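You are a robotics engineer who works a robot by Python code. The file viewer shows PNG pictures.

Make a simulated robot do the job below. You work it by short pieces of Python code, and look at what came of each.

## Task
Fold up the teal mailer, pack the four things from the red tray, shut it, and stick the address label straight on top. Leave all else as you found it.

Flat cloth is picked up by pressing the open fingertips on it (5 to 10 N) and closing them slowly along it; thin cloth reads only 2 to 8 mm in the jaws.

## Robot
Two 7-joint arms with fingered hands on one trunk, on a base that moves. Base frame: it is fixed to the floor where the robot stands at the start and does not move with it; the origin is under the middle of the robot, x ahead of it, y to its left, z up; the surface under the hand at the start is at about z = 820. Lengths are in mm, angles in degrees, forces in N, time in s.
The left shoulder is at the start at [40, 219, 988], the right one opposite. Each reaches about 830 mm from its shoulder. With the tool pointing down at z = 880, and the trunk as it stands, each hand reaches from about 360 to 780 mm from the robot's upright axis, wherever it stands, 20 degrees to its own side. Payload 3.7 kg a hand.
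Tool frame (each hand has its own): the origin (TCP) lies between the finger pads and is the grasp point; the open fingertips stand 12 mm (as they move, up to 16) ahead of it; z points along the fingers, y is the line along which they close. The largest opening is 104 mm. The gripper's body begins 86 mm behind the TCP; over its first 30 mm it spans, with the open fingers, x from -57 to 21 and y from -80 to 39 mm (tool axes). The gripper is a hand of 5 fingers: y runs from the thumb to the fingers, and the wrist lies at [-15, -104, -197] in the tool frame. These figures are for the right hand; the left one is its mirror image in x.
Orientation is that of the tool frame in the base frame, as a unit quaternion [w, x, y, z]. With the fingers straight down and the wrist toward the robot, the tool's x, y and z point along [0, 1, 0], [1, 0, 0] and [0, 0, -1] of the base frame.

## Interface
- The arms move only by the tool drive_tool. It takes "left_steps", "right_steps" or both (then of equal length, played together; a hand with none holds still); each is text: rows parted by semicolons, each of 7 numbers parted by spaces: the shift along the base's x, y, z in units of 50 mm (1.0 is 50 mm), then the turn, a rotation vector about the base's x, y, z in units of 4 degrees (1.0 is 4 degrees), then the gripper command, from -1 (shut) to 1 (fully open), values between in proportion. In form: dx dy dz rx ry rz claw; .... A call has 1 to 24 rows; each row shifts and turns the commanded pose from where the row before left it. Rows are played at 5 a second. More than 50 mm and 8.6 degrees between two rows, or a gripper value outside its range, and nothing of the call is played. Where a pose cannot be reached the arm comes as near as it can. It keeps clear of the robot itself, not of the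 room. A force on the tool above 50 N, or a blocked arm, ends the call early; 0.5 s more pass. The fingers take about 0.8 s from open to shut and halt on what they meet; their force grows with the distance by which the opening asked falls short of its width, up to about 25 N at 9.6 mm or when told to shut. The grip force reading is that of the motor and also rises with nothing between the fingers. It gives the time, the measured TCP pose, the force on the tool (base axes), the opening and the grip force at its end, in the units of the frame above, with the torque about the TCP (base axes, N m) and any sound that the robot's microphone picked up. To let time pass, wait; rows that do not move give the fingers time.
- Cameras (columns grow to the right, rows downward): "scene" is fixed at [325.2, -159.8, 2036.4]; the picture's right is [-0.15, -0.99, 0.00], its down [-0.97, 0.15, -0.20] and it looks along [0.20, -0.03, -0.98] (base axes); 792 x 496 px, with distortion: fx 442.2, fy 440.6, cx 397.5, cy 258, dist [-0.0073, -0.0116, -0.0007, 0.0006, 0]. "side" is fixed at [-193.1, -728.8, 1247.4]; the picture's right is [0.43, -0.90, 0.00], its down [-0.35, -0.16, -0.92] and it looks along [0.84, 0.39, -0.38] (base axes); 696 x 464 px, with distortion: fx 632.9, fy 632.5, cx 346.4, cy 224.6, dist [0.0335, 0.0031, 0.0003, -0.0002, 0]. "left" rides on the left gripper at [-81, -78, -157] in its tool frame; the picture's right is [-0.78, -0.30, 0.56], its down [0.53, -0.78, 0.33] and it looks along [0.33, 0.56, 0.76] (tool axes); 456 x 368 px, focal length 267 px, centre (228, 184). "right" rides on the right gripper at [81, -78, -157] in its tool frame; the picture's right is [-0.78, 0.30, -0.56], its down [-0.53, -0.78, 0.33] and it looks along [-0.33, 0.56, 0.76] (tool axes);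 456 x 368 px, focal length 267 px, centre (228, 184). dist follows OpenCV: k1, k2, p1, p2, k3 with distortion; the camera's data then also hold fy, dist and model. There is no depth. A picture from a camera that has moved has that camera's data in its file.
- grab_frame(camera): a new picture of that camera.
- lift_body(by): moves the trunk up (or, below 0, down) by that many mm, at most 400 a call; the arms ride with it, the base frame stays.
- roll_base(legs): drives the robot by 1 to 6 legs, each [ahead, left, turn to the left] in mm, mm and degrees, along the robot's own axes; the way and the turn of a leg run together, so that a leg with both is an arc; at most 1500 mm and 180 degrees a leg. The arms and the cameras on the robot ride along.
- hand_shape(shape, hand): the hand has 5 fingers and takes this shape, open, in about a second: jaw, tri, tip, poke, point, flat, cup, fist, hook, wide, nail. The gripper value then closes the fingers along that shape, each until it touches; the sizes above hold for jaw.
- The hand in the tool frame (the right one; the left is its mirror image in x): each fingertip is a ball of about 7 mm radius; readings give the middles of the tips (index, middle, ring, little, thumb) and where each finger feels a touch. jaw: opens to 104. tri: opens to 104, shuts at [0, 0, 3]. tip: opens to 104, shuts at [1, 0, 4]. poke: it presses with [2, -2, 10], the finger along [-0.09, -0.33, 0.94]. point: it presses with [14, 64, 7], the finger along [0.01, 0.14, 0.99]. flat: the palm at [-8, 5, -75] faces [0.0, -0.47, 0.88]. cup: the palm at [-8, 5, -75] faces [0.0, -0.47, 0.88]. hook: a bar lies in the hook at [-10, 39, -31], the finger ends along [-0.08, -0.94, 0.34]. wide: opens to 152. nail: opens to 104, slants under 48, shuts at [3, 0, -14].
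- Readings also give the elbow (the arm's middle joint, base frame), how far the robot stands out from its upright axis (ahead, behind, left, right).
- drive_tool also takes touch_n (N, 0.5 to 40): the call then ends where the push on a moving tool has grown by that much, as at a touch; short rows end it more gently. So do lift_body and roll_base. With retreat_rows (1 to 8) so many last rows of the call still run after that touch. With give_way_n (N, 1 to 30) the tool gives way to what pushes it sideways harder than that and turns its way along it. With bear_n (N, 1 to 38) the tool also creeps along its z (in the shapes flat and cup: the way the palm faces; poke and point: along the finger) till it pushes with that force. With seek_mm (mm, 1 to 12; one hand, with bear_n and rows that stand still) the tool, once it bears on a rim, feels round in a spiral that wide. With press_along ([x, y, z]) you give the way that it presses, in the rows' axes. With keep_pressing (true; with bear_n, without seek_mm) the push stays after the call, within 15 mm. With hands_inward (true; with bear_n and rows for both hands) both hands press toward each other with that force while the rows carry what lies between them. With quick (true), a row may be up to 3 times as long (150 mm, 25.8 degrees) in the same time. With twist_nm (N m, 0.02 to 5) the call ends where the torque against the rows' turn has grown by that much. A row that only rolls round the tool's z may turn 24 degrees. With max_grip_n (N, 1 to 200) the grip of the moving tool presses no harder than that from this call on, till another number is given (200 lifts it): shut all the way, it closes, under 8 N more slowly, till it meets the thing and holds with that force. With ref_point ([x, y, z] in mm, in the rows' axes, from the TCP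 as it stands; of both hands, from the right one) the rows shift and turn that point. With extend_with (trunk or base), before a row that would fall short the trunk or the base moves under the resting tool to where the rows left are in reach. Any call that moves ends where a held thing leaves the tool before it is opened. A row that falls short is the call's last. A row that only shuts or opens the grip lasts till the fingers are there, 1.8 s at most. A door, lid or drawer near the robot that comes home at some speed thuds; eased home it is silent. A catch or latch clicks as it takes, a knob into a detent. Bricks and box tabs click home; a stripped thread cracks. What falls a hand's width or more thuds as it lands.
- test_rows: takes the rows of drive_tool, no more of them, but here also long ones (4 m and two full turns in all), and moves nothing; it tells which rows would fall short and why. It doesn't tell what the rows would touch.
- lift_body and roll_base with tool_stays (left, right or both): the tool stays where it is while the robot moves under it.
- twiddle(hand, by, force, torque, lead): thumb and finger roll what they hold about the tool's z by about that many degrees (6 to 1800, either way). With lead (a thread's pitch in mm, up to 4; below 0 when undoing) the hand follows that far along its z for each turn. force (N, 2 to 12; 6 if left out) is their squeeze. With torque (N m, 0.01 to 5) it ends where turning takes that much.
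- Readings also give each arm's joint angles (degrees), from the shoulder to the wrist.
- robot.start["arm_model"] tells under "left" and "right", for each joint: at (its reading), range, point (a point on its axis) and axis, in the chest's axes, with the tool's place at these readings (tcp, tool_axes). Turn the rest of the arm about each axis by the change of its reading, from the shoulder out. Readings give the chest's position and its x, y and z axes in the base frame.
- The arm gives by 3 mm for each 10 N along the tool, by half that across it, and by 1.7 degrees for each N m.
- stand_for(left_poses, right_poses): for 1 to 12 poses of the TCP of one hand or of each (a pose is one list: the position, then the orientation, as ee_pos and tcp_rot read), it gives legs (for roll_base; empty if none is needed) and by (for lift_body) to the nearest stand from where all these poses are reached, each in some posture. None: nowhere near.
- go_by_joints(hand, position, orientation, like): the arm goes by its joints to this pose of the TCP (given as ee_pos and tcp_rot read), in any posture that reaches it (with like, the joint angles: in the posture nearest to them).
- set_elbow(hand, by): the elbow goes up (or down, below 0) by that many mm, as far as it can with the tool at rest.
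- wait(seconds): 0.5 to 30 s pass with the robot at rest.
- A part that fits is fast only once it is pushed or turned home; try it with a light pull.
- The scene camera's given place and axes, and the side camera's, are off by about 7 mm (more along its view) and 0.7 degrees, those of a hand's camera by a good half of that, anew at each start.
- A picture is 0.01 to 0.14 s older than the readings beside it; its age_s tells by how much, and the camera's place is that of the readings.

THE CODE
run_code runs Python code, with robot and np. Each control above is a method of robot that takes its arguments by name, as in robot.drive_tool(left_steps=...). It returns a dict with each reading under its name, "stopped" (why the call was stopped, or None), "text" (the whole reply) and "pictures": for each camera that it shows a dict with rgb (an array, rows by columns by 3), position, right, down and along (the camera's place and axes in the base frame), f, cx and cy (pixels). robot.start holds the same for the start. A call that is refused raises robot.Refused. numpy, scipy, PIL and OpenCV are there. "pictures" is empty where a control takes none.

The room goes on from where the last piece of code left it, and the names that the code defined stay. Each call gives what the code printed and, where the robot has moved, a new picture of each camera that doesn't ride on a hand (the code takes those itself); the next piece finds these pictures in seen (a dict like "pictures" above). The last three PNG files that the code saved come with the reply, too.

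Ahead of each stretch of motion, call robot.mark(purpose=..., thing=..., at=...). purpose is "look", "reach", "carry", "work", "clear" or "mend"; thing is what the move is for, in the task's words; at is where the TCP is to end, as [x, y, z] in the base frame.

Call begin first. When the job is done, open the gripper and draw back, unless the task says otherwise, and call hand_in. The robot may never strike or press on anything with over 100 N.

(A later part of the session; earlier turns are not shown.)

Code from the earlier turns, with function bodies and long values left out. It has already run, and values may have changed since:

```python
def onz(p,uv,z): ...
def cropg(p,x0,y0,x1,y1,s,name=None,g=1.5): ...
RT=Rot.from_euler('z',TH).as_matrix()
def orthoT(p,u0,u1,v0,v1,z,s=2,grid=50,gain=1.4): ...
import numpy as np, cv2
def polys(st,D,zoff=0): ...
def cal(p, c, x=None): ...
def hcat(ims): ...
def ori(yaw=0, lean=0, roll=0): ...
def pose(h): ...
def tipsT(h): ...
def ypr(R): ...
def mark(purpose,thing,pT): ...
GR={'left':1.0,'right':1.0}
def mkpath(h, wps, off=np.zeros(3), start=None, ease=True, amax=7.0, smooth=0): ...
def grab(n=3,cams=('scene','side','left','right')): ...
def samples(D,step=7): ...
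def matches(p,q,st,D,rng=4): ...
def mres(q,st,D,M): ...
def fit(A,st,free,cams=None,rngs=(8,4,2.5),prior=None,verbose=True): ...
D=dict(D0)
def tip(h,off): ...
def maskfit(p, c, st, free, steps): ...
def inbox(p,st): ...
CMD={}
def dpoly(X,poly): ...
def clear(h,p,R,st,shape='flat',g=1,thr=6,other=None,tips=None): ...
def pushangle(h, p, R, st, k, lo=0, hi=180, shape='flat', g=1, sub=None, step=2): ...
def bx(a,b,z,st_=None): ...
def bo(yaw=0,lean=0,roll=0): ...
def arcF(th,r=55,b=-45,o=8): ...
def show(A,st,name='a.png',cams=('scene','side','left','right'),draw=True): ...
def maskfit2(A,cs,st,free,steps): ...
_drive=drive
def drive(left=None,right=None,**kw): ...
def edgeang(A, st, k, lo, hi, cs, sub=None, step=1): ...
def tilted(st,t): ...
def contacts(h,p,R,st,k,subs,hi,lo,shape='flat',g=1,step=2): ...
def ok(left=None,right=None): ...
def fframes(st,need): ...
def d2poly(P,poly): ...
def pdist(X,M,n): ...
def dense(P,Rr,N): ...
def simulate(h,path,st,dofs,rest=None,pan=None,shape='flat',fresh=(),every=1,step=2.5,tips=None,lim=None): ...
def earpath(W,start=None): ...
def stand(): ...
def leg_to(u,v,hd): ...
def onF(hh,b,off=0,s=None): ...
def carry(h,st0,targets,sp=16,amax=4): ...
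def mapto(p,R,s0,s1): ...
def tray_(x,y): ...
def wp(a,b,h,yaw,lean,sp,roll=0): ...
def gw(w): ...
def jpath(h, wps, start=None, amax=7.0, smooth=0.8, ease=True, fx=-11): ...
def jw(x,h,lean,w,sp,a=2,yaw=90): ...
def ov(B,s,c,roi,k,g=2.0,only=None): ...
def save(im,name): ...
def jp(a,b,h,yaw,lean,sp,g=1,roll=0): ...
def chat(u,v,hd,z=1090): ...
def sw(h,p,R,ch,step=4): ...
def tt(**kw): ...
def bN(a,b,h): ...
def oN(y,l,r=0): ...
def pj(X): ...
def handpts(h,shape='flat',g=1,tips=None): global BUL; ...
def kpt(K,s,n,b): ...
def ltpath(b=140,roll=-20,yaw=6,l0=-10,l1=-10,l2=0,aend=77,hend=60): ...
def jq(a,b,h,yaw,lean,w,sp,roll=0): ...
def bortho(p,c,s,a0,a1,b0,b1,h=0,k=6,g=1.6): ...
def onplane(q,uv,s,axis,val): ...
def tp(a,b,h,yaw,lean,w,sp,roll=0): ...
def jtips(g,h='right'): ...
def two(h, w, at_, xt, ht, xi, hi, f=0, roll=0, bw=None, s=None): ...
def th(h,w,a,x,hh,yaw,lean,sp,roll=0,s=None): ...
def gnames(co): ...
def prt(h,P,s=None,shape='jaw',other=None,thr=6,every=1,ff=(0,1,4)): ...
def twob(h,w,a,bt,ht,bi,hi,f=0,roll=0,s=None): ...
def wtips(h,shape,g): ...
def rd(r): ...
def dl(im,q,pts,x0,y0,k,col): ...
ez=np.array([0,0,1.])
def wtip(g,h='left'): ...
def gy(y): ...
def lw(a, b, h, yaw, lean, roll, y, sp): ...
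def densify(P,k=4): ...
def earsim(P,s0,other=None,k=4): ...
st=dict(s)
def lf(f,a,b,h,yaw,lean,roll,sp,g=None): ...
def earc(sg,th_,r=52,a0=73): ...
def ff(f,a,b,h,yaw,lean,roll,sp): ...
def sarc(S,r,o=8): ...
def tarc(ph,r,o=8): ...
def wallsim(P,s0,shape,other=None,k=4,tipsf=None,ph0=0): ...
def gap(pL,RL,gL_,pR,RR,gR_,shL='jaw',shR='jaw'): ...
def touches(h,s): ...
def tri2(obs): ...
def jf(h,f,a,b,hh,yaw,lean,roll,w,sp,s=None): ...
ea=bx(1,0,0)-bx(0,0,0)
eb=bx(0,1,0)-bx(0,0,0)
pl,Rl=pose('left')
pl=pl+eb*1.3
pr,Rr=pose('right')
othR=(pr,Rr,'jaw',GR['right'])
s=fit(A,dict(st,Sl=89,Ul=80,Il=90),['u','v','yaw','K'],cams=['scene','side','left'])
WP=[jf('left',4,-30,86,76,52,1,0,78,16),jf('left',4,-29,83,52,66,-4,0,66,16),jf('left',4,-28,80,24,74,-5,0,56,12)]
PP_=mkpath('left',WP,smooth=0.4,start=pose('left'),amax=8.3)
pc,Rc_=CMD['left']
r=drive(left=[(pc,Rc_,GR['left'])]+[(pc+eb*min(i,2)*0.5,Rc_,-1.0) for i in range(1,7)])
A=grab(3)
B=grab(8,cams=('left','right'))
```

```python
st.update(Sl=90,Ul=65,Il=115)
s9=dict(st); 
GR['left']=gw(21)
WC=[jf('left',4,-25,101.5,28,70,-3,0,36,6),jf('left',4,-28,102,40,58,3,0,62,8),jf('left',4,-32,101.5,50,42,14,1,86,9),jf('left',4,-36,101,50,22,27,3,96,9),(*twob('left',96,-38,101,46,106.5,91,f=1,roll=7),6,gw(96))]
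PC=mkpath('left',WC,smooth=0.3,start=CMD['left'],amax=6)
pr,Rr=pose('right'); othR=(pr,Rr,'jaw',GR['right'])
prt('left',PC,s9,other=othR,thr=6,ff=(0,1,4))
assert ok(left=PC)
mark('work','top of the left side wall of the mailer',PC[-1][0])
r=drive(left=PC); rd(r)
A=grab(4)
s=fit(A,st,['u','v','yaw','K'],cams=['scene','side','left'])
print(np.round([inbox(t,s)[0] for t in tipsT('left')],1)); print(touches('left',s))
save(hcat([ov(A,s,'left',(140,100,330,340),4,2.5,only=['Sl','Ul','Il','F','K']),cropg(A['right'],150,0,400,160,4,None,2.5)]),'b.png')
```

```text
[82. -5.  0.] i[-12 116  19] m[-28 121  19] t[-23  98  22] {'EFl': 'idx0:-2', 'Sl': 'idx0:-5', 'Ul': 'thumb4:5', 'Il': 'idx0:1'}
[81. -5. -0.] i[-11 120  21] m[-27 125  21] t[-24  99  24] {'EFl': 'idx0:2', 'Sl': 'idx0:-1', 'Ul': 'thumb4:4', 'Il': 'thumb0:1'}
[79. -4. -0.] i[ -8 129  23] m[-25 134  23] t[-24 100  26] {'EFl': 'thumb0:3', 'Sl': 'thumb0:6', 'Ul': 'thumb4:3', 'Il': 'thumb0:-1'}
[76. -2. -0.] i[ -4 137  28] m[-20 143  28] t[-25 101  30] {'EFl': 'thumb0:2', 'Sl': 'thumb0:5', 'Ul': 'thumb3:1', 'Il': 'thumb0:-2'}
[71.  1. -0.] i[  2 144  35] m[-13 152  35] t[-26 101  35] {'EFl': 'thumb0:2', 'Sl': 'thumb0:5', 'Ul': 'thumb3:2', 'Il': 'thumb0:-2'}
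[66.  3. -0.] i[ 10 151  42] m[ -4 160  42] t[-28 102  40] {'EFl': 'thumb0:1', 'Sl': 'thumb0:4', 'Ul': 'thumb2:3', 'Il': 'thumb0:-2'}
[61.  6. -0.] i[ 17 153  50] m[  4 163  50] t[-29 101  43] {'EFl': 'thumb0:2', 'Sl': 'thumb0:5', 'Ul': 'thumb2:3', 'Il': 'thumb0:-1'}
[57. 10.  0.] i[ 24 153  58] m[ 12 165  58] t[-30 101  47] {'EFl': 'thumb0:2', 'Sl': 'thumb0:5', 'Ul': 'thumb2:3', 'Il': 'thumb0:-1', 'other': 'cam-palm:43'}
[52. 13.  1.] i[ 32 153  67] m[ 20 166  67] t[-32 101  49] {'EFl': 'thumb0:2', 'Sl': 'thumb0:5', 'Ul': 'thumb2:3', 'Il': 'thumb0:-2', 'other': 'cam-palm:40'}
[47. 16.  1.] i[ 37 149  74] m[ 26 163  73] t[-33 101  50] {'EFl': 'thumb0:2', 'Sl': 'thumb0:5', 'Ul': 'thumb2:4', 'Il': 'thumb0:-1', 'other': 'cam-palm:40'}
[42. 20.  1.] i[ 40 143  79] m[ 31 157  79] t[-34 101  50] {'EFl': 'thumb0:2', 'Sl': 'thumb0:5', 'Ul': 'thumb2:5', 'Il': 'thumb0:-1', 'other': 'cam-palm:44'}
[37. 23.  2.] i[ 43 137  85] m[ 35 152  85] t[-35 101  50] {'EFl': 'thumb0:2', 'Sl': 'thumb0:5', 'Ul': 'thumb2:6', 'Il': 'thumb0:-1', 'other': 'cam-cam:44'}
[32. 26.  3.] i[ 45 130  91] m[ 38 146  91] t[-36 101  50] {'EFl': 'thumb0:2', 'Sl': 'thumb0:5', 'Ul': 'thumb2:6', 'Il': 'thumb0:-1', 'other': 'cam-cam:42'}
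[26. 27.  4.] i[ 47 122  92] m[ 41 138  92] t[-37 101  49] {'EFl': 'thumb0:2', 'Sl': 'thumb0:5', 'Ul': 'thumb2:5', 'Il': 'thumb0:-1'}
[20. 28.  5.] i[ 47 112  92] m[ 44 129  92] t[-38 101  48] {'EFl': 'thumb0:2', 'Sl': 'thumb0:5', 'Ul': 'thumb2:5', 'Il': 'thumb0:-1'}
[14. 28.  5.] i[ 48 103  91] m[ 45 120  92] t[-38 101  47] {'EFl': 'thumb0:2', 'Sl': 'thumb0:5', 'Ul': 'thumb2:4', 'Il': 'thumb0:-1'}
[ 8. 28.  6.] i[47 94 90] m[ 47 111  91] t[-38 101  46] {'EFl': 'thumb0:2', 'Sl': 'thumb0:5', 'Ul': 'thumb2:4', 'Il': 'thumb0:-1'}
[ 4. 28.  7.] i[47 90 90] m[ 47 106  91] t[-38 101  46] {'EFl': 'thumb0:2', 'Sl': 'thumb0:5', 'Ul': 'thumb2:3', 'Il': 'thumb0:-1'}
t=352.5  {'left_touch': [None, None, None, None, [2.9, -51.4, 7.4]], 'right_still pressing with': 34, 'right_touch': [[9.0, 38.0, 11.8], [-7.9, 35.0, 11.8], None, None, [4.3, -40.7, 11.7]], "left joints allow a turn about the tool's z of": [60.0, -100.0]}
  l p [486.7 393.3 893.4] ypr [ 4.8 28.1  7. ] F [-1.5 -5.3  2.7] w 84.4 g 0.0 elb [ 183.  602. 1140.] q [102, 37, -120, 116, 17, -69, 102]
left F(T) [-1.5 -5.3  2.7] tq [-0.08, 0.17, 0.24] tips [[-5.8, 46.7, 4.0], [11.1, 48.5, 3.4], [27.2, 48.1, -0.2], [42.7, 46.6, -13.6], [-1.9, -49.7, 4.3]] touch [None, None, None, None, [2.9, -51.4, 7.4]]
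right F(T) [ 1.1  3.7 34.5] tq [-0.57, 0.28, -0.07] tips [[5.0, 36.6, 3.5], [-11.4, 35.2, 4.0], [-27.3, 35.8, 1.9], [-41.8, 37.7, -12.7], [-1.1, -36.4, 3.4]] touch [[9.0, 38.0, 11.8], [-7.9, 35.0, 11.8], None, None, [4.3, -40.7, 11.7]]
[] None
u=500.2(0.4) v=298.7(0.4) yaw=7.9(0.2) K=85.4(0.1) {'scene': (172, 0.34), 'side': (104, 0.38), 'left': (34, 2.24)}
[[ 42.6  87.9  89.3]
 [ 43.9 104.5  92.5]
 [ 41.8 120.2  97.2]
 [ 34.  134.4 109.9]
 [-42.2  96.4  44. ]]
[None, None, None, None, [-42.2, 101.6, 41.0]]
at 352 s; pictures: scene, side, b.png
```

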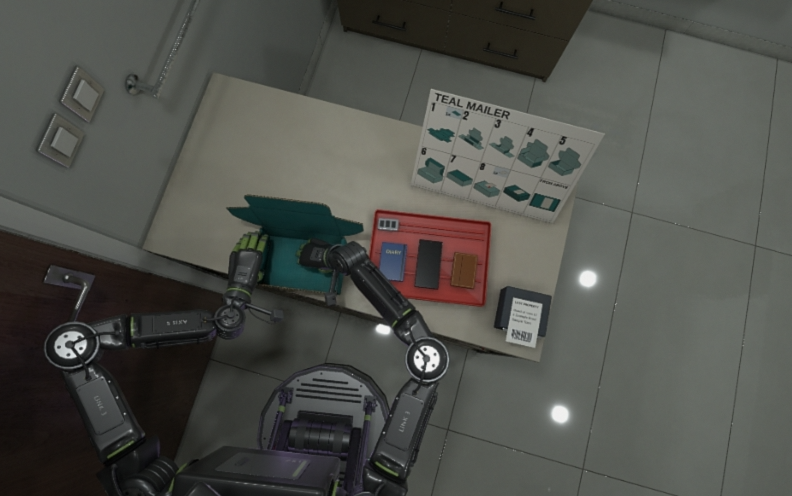

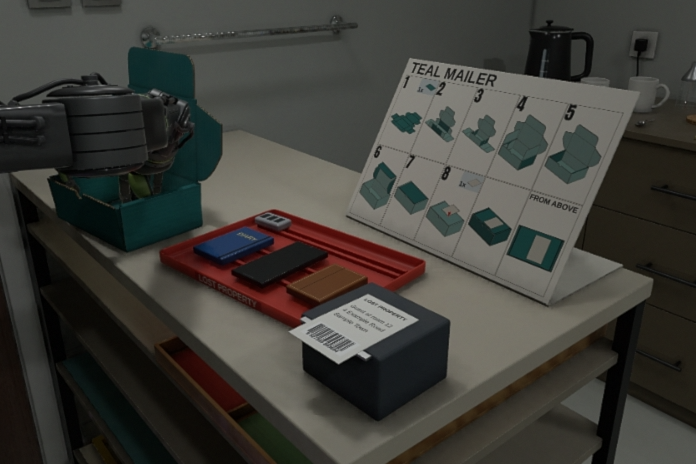

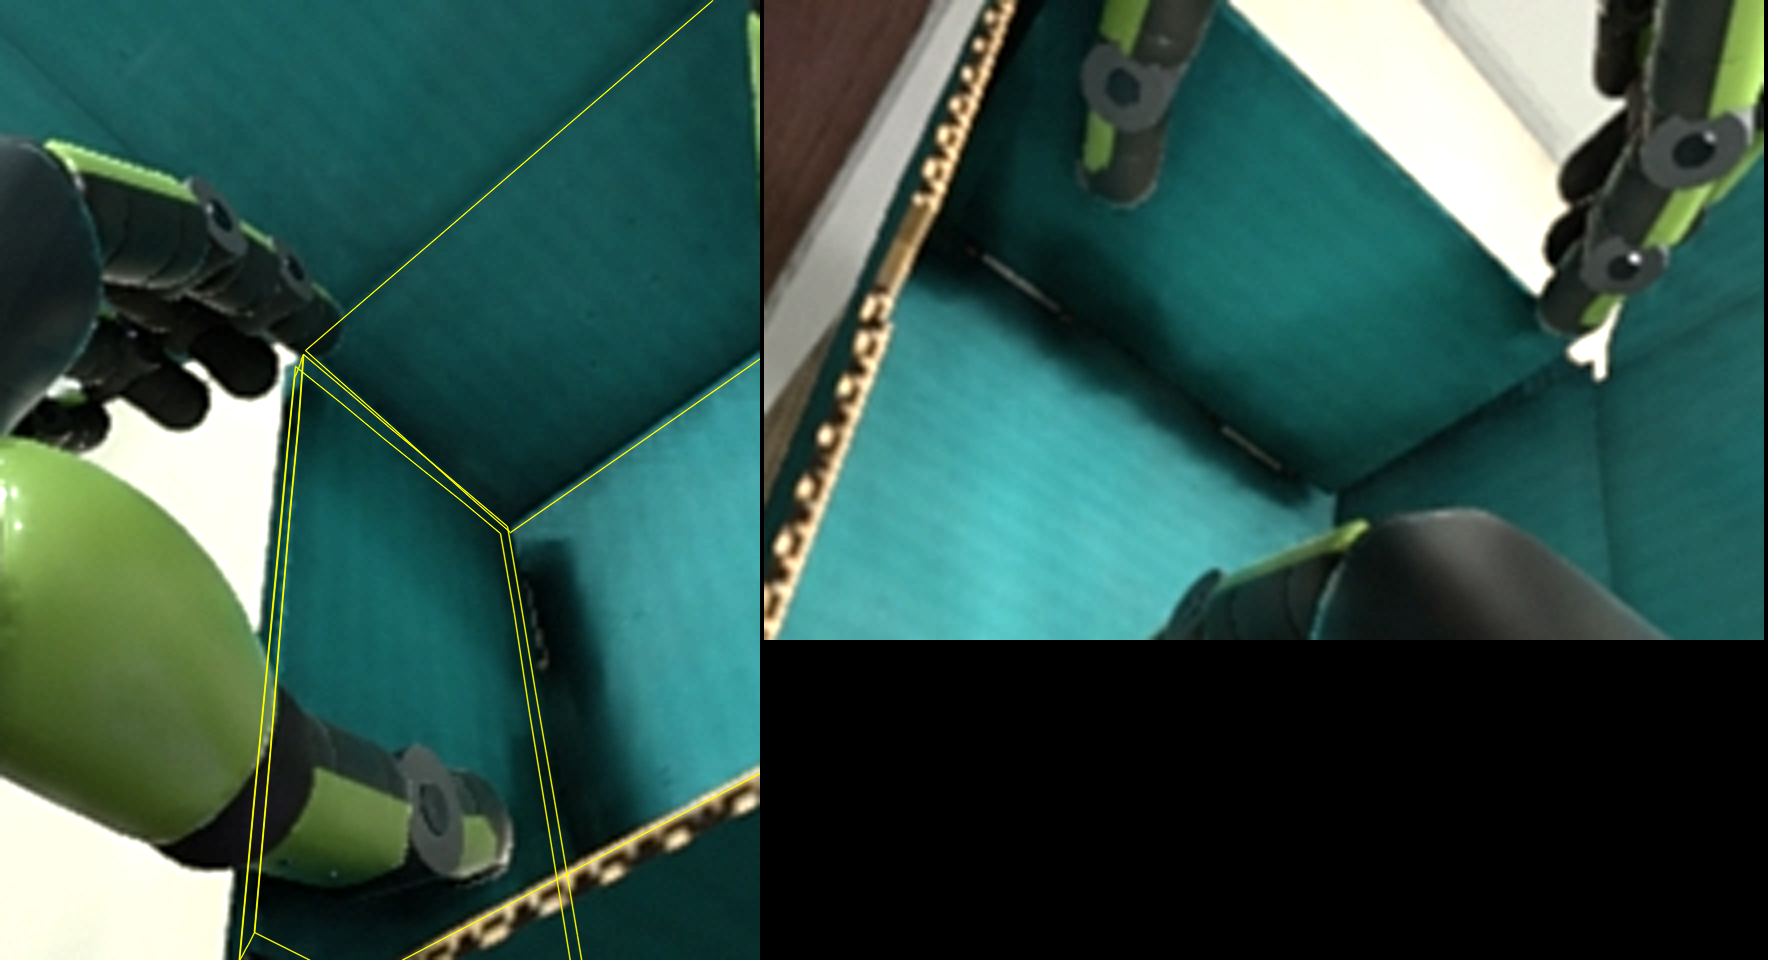

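```python
pc,Rc_=CMD['left']
r=drive(left=[(pc+eb*0.25*i,Rc_,GR['left']) for i in range(8)],bear_n=24,press_along=list(RT@(-ez+0.12*ea))); rd(r)
A=grab(4)
s=fit(A,st,['u','v','yaw','K'],cams=['scene','side','left'])
print(np.round([inbox(t,s)[0] for t in tipsT('left')],1)); print(touches('left',s))
save(hcat([cropg(A['left'],140,100,330,340,4,None,2.5),cropg(A['right'],150,0,400,160,4,None,2.5)]),'b.png')
```

```text
t=354.4  {'left_touch': [None, [11.9, 54.0, 9.4], None, None, [4.6, -44.8, 4.3]], 'right_still pressing with': 34, 'right_touch': [[9.6, 38.4, 10.8], [-7.5, 34.8, 11.7], None, None, [4.3, -39.7, 10.4]], "left joints allow a turn about the tool's z of": [60.0, -100.0], 'heard': 'click, click'}
  l p [490.1 393.9 878.1] ypr [ 4.  30.9  7.3] F [-4.1 -5.5 16.2] w 77.6 g 1.1 elb [ 186.  604. 1124.] q [98, 37, -121, 114, 10, -70, 104]
left F(T) [-4.1 -5.5 16.2] tq [-0.04, -0.8, 0.06] tips [[-6.1, 45.3, 4.6], [10.6, 53.2, 1.8], [26.7, 41.0, -0.4], [41.3, 42.8, -12.7], [-2.6, -44.1, 4.6]] touch [None, [11.9, 54.0, 9.4], None, None, [4.6, -44.8, 4.3]]
right F(T) [ 1.8  4.2 33.7] tq [-0.24, 0.22, -0.08] tips [[6.3, 36.0, 3.8], [-11.4, 35.2, 4.0], [-27.3, 35.8, 1.9], [-41.8, 37.7, -12.7], [-1.1, -36.4, 3.4]] touch [[9.6, 38.4, 10.8], [-7.5, 34.8, 11.7], None, None, [4.3, -39.7, 10.4]]
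['heard: click, click'] None
u=499.6(0.4) v=297.8(0.4) yaw=8.1(0.1) K=85.3(0.1) {'scene': (169, 0.23), 'side': (105, 0.42), 'left': (18, 1.59)}
[[ 45.3  88.1  74.7]
 [ 50.7 103.9  83. ]
 [ 39.2 120.5  80.4]
 [ 34.4 133.7  93.4]
 [-31.2  96.9  29.3]]
[None, [55.3, 105.9, 77.1], None, None, [-32.0, 104.1, 30.0]]
at 354 s; pictures: scene, side, b.png
```

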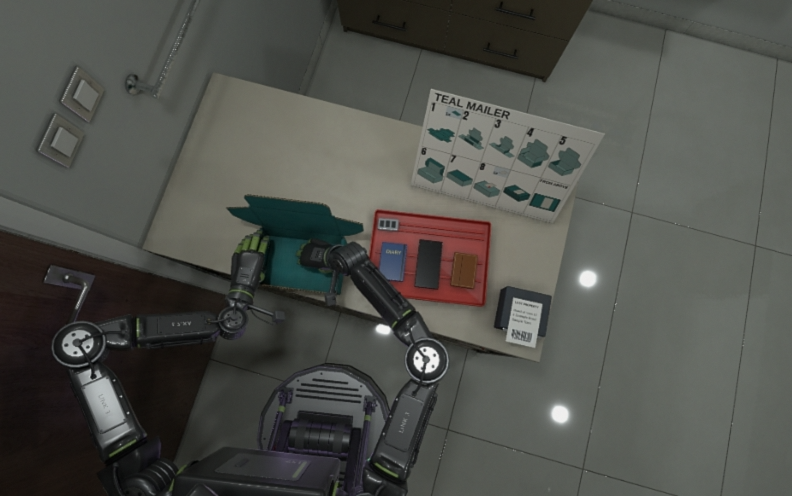

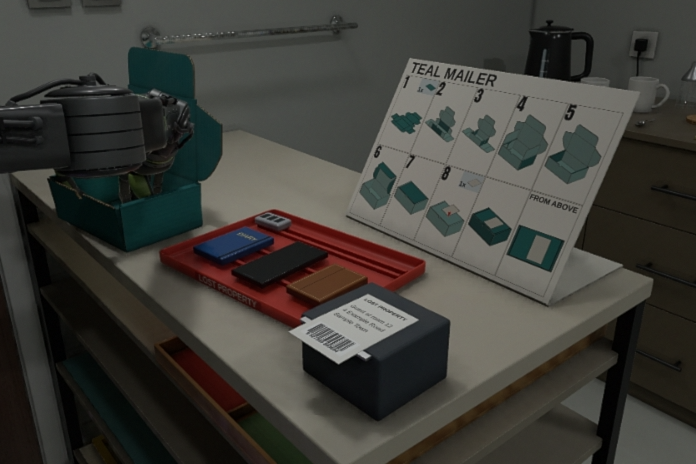

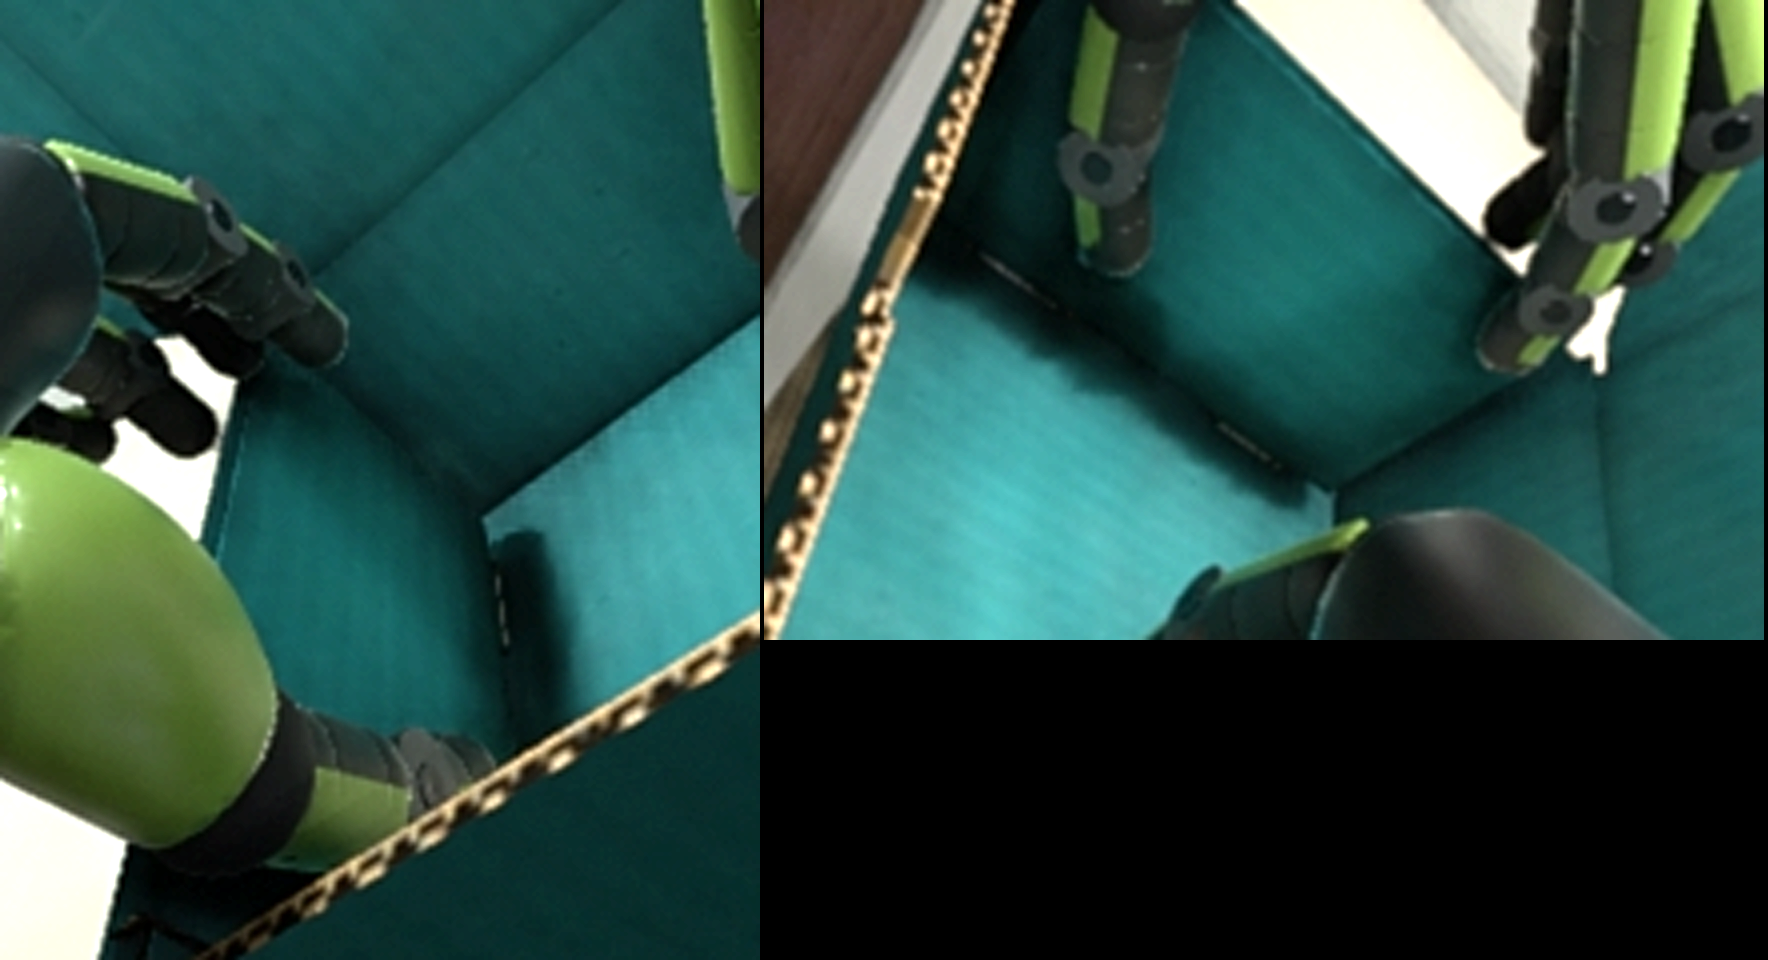

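```python
st.update(u=499.6,v=298.0,yaw=8.1,K=85.3,F=84,Sl=90,Ul=90,Il=90,Sr=90,Ur=90,Ir=90,EKl=90,EFl=90,EKr=90,EFr=90)
B=grab(10,cams=('scene','side'))
save(cropg(B['scene'],360,200,500,312,12,None,2.0),'a.png')
save(cropg(B['side'],150,195,440,345,6,None,2.0),'b.png')
```

```text
at 354 s; pictures: a.png, b.png
```

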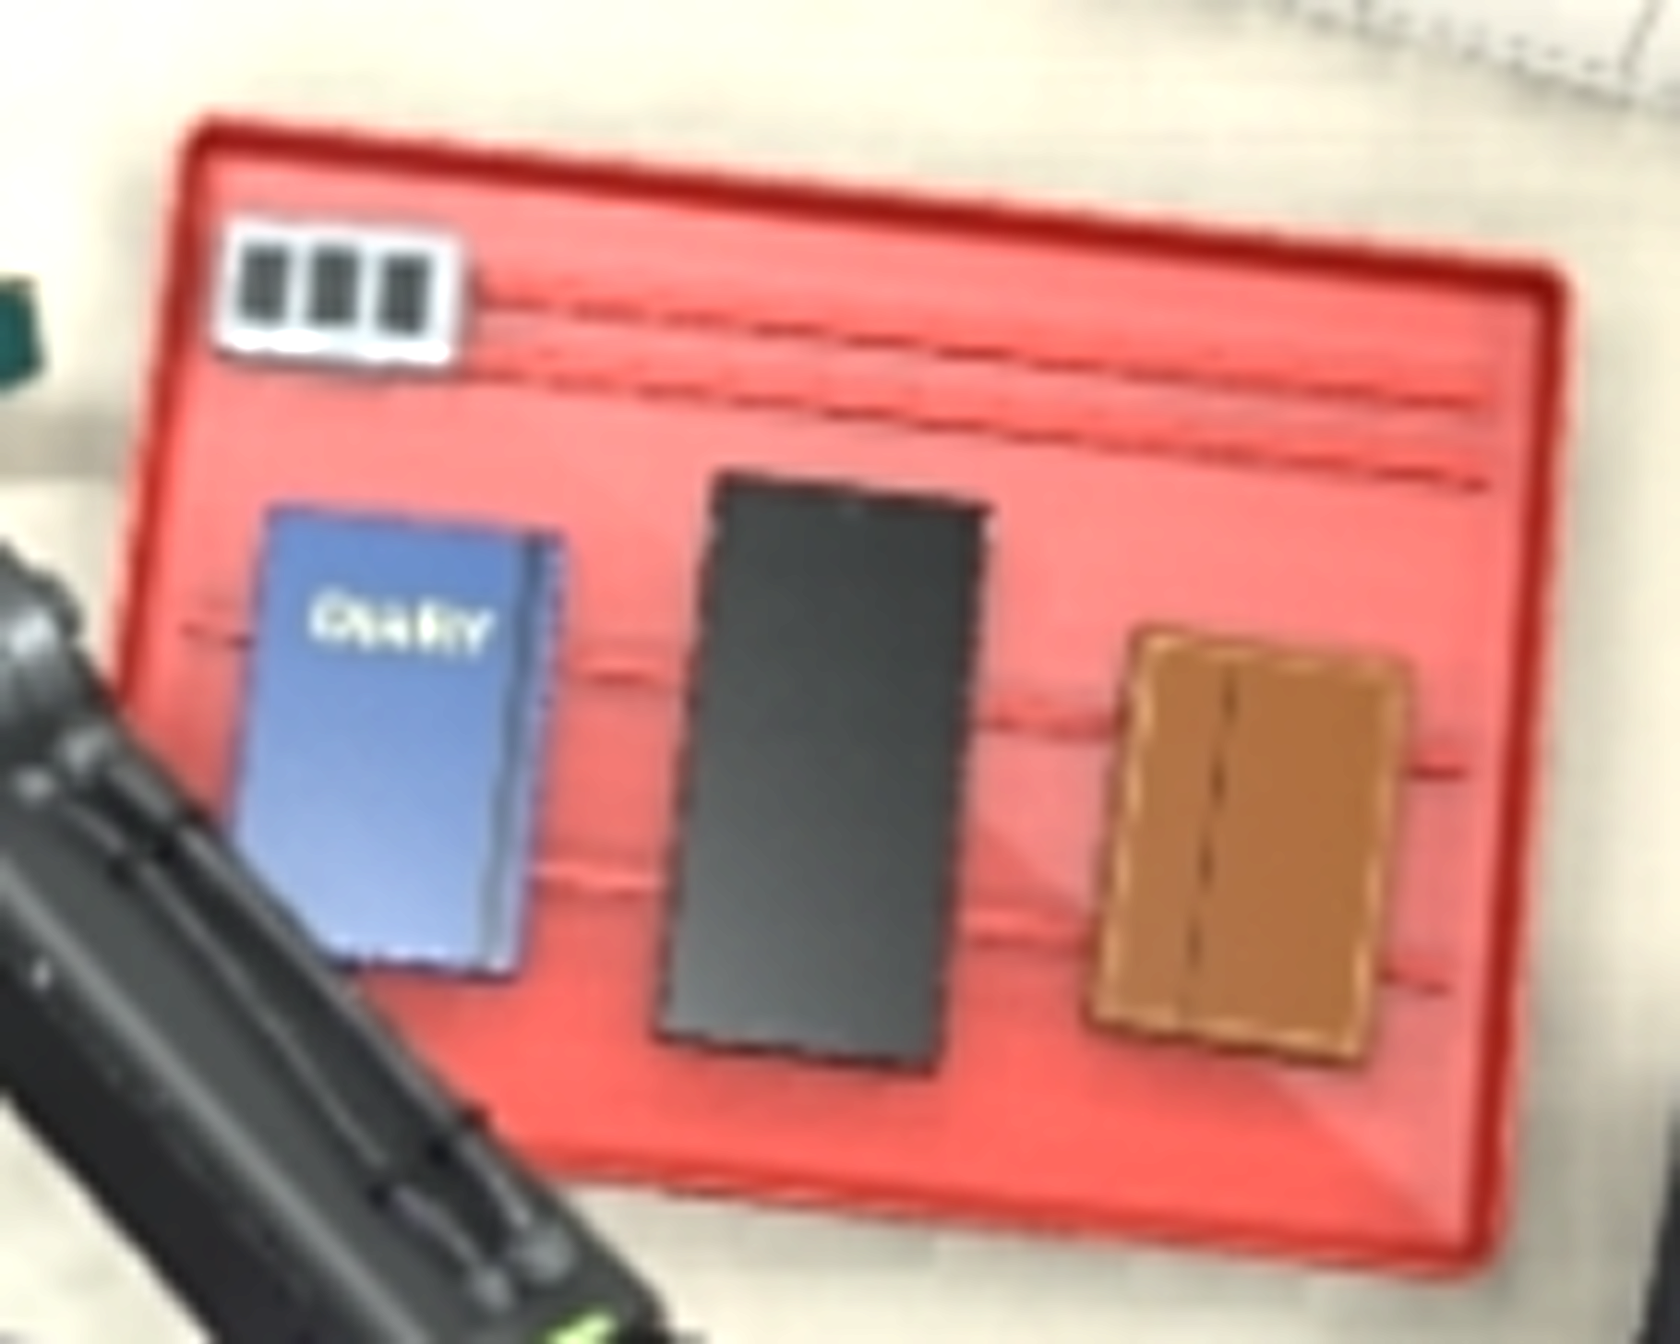

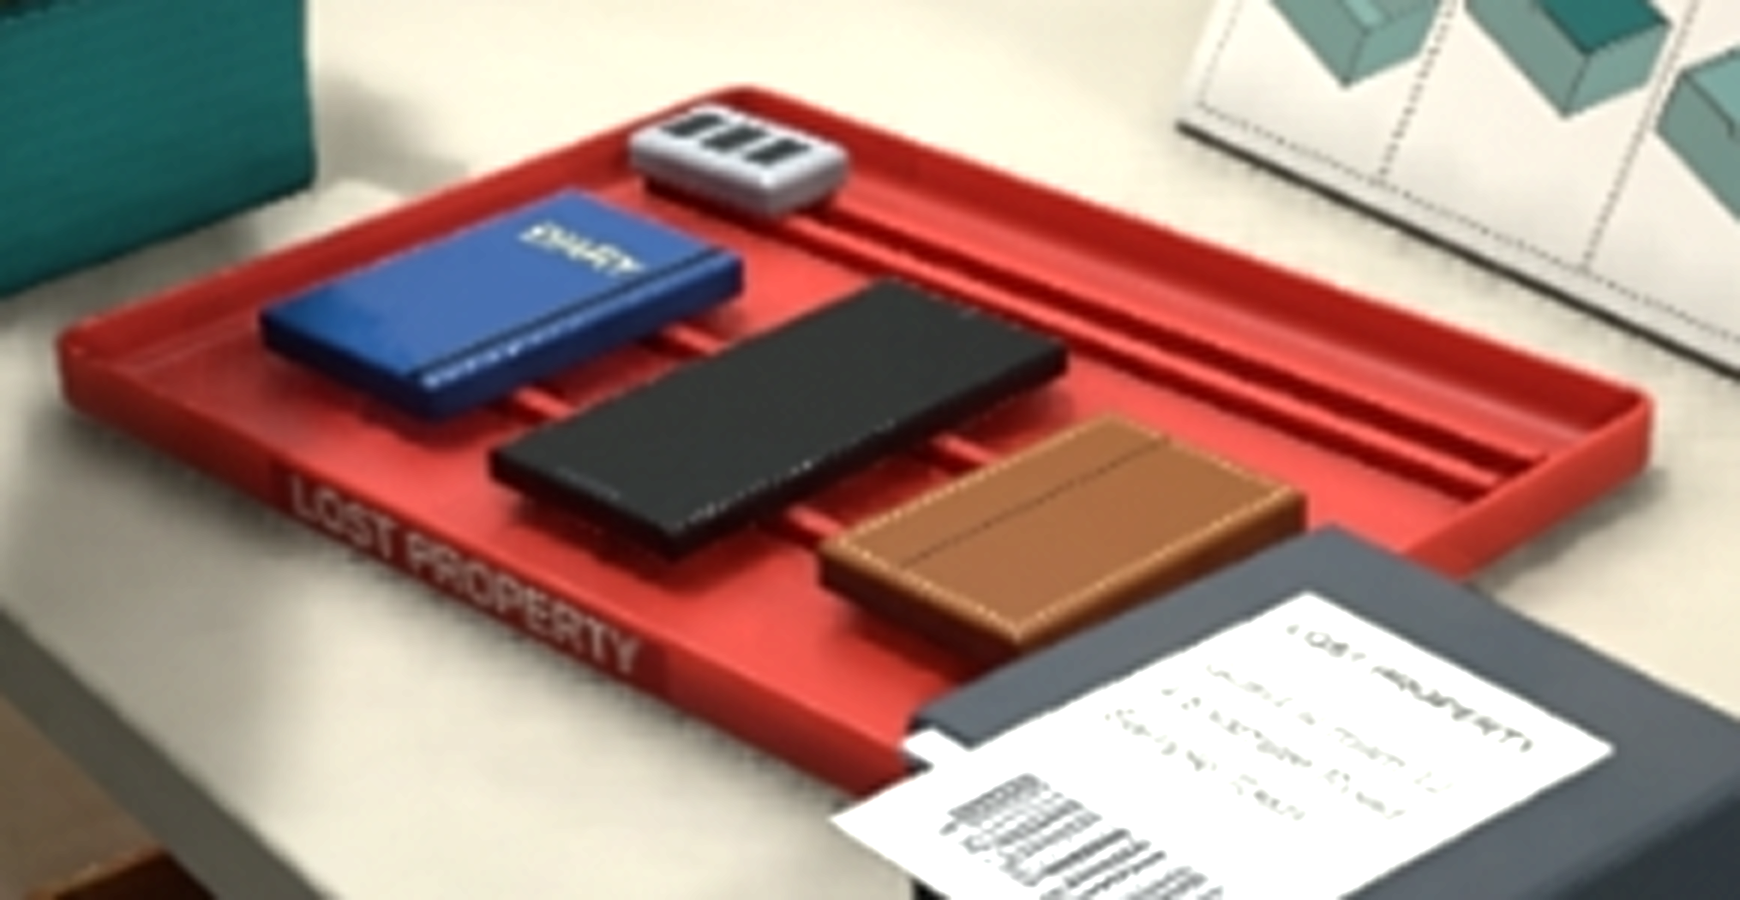

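```python
import inspect
B=grab(8,['scene','side'])
def sc(x,y): return (360+x/12.0-0.5+0.5/12,200+y/12.0-0.5+0.5/12)
def sd(x,y): return (150+x/6.0-0.5+0.5/6,195+y/6.0-0.5+0.5/6)
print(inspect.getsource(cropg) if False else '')
ITEMS={'diary':([(268,507),(567,533),(520,965),None],[(575,190),(745,258),(432,390),(262,315)]),
'phone':([(715,470),(992,503),(938,1062),(658,1030)],[(888,277),(1068,343),(675,535),(492,452)]),
'wallet':([(1135,625),(1410,660),(1367,1055),(1088,1018)],[(1112,412),(1305,492),(1018,642),(820,543)]),
'remote':([(218,215),(470,235),(460,368),(210,350)],[(715,103),(850,152),(770,185),(630,138)])}
qs=cal(B['scene'],'scene'); qd=cal(B['side'],'side')
for k,(a_,b_) in ITEMS.items():
    print(k)
    for p1,p2 in zip(a_,b_):
        if p1 is None: 
            print('  side only',onz(qd,sd(*p2),842)); continue
        res=tri2([(qs,sc(*p1)),(qd,sd(*p2))])
        print('  ',res)
print(pose('left'),pose('right'))
save(B['scene']['rgb'],'s1.png') if False else None
```

```text
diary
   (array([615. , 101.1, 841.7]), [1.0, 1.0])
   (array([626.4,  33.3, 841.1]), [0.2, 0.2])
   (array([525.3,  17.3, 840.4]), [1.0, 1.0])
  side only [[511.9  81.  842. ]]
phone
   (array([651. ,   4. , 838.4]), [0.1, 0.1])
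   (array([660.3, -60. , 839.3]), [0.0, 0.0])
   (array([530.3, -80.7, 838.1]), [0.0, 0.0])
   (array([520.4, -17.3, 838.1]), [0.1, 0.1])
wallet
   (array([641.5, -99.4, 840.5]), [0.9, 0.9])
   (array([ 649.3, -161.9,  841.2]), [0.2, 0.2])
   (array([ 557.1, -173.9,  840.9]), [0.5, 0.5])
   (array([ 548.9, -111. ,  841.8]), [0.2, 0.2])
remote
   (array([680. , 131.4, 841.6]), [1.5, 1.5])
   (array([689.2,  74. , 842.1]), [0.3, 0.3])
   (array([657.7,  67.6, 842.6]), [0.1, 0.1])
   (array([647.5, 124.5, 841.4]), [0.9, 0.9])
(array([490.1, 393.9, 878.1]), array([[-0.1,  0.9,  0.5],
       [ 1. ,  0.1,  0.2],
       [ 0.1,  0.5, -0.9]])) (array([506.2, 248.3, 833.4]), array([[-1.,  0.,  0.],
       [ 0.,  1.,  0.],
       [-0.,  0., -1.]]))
at 354 s; pictures: none, as the robot has not moved
```

```python
im=orthoT(B['scene'],400,800,-420,520,841,1.9,50,1.3)
save(im,'o1.png')
```

```text
at 354 s; pictures: o1.png
```

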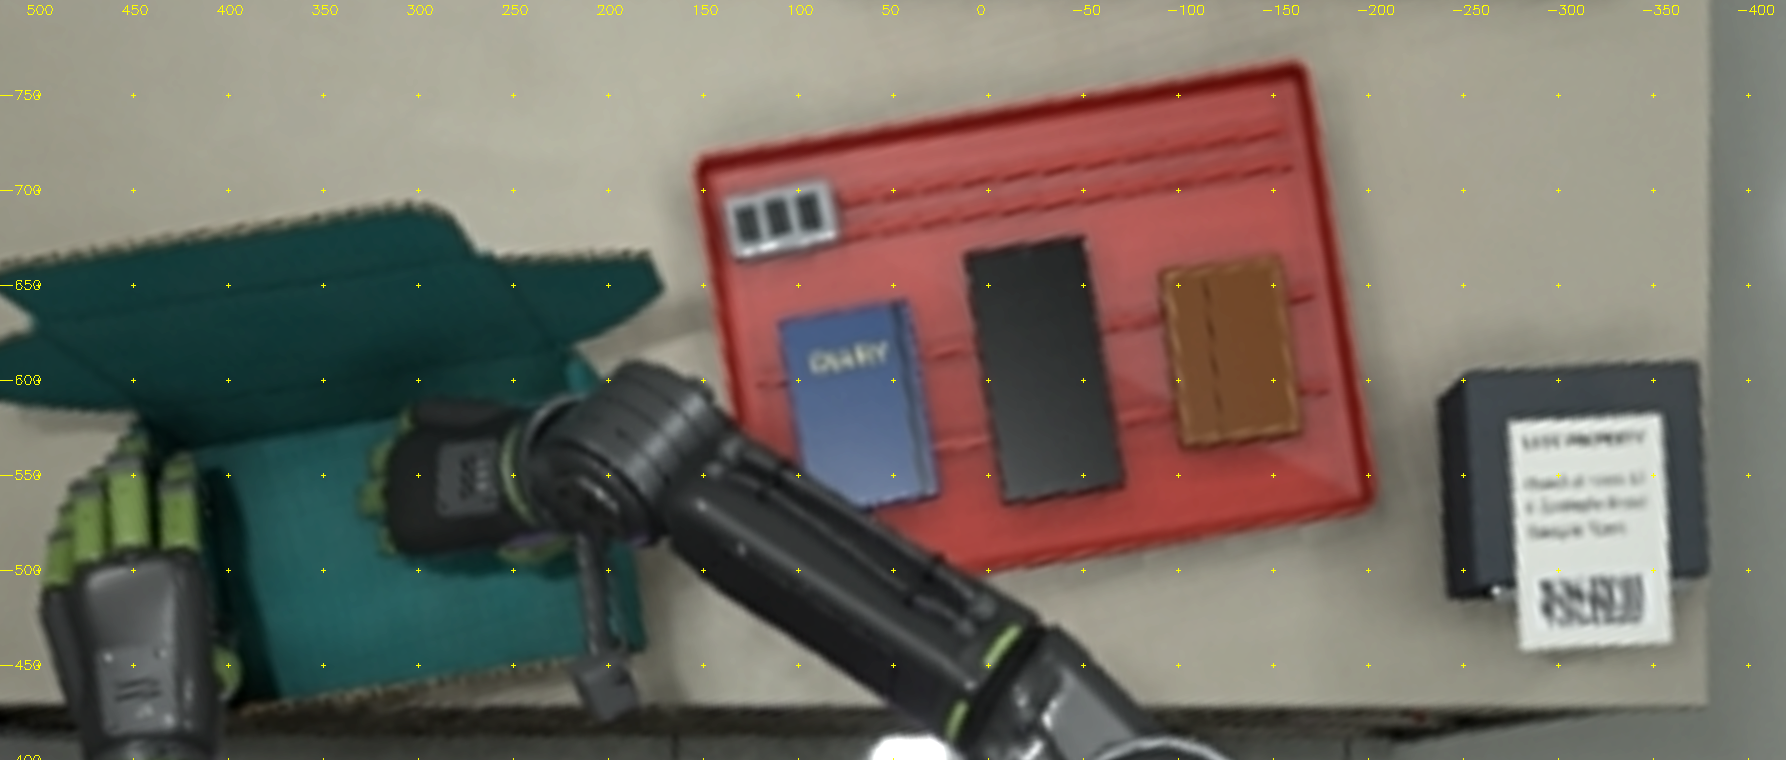

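```python
from PIL import Image
def up(p,k): 
    return np.array(Image.fromarray(np.clip(p['rgb'],0,255).astype(np.uint8)).resize((int(p['rgb'].shape[1]*k),int(p['rgb'].shape[0]*k)),Image.LANCZOS))
save(up(B['side'],2.6),'s2.png')
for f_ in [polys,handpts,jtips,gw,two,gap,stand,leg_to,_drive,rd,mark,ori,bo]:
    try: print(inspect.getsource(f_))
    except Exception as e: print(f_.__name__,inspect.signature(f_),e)
print(D); print(st)
```

```text
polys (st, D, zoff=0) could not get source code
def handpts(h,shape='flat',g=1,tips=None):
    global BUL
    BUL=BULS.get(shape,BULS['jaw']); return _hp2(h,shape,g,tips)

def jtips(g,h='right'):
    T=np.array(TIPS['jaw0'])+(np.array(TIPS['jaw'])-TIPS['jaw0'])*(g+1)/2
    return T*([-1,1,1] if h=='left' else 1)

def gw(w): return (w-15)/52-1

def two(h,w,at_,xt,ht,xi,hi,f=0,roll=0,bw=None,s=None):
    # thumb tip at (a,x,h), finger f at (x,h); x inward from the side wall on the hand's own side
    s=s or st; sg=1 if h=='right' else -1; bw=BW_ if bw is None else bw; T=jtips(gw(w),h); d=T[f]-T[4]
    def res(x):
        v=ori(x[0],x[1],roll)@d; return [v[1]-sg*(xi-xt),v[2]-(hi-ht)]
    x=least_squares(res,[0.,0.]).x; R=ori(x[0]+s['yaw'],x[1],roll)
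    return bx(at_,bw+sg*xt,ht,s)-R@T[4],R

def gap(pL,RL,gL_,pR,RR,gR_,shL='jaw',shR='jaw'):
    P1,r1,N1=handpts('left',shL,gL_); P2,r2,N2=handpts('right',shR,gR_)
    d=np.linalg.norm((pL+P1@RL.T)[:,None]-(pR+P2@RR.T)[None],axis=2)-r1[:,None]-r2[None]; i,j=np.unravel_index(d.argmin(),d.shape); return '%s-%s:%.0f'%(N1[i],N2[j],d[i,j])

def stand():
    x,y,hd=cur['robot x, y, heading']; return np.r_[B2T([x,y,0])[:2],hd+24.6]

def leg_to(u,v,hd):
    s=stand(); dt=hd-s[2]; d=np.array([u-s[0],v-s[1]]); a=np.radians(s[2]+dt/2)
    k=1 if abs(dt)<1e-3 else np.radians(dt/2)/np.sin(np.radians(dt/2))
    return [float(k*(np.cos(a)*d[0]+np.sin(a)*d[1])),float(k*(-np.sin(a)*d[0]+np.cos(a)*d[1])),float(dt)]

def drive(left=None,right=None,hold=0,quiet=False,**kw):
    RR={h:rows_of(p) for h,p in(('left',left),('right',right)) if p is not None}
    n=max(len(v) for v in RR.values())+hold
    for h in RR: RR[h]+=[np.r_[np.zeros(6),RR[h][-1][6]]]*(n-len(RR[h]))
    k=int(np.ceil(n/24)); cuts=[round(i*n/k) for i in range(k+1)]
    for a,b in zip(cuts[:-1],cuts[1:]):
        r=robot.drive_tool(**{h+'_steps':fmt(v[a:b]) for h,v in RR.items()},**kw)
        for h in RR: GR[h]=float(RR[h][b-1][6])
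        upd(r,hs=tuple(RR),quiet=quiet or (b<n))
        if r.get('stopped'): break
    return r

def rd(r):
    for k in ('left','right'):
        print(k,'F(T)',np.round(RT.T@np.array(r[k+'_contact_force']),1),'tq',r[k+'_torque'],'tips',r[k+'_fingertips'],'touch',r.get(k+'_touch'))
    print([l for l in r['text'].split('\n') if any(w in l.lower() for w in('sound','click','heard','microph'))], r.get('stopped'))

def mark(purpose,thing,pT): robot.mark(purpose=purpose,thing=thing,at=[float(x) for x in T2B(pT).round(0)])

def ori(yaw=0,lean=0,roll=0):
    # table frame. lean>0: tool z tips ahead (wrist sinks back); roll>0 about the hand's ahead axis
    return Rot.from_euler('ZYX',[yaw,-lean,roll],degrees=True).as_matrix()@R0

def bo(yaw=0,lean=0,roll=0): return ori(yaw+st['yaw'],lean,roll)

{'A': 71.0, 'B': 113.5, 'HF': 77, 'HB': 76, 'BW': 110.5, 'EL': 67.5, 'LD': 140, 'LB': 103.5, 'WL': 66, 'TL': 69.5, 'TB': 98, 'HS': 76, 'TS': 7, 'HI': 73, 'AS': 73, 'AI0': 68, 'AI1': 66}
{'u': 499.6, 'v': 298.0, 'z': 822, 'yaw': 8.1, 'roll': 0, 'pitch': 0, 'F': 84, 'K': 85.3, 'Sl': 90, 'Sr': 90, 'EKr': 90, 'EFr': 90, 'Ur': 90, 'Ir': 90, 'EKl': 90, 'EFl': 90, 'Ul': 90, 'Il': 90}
at 354 s; pictures: s2.png
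```

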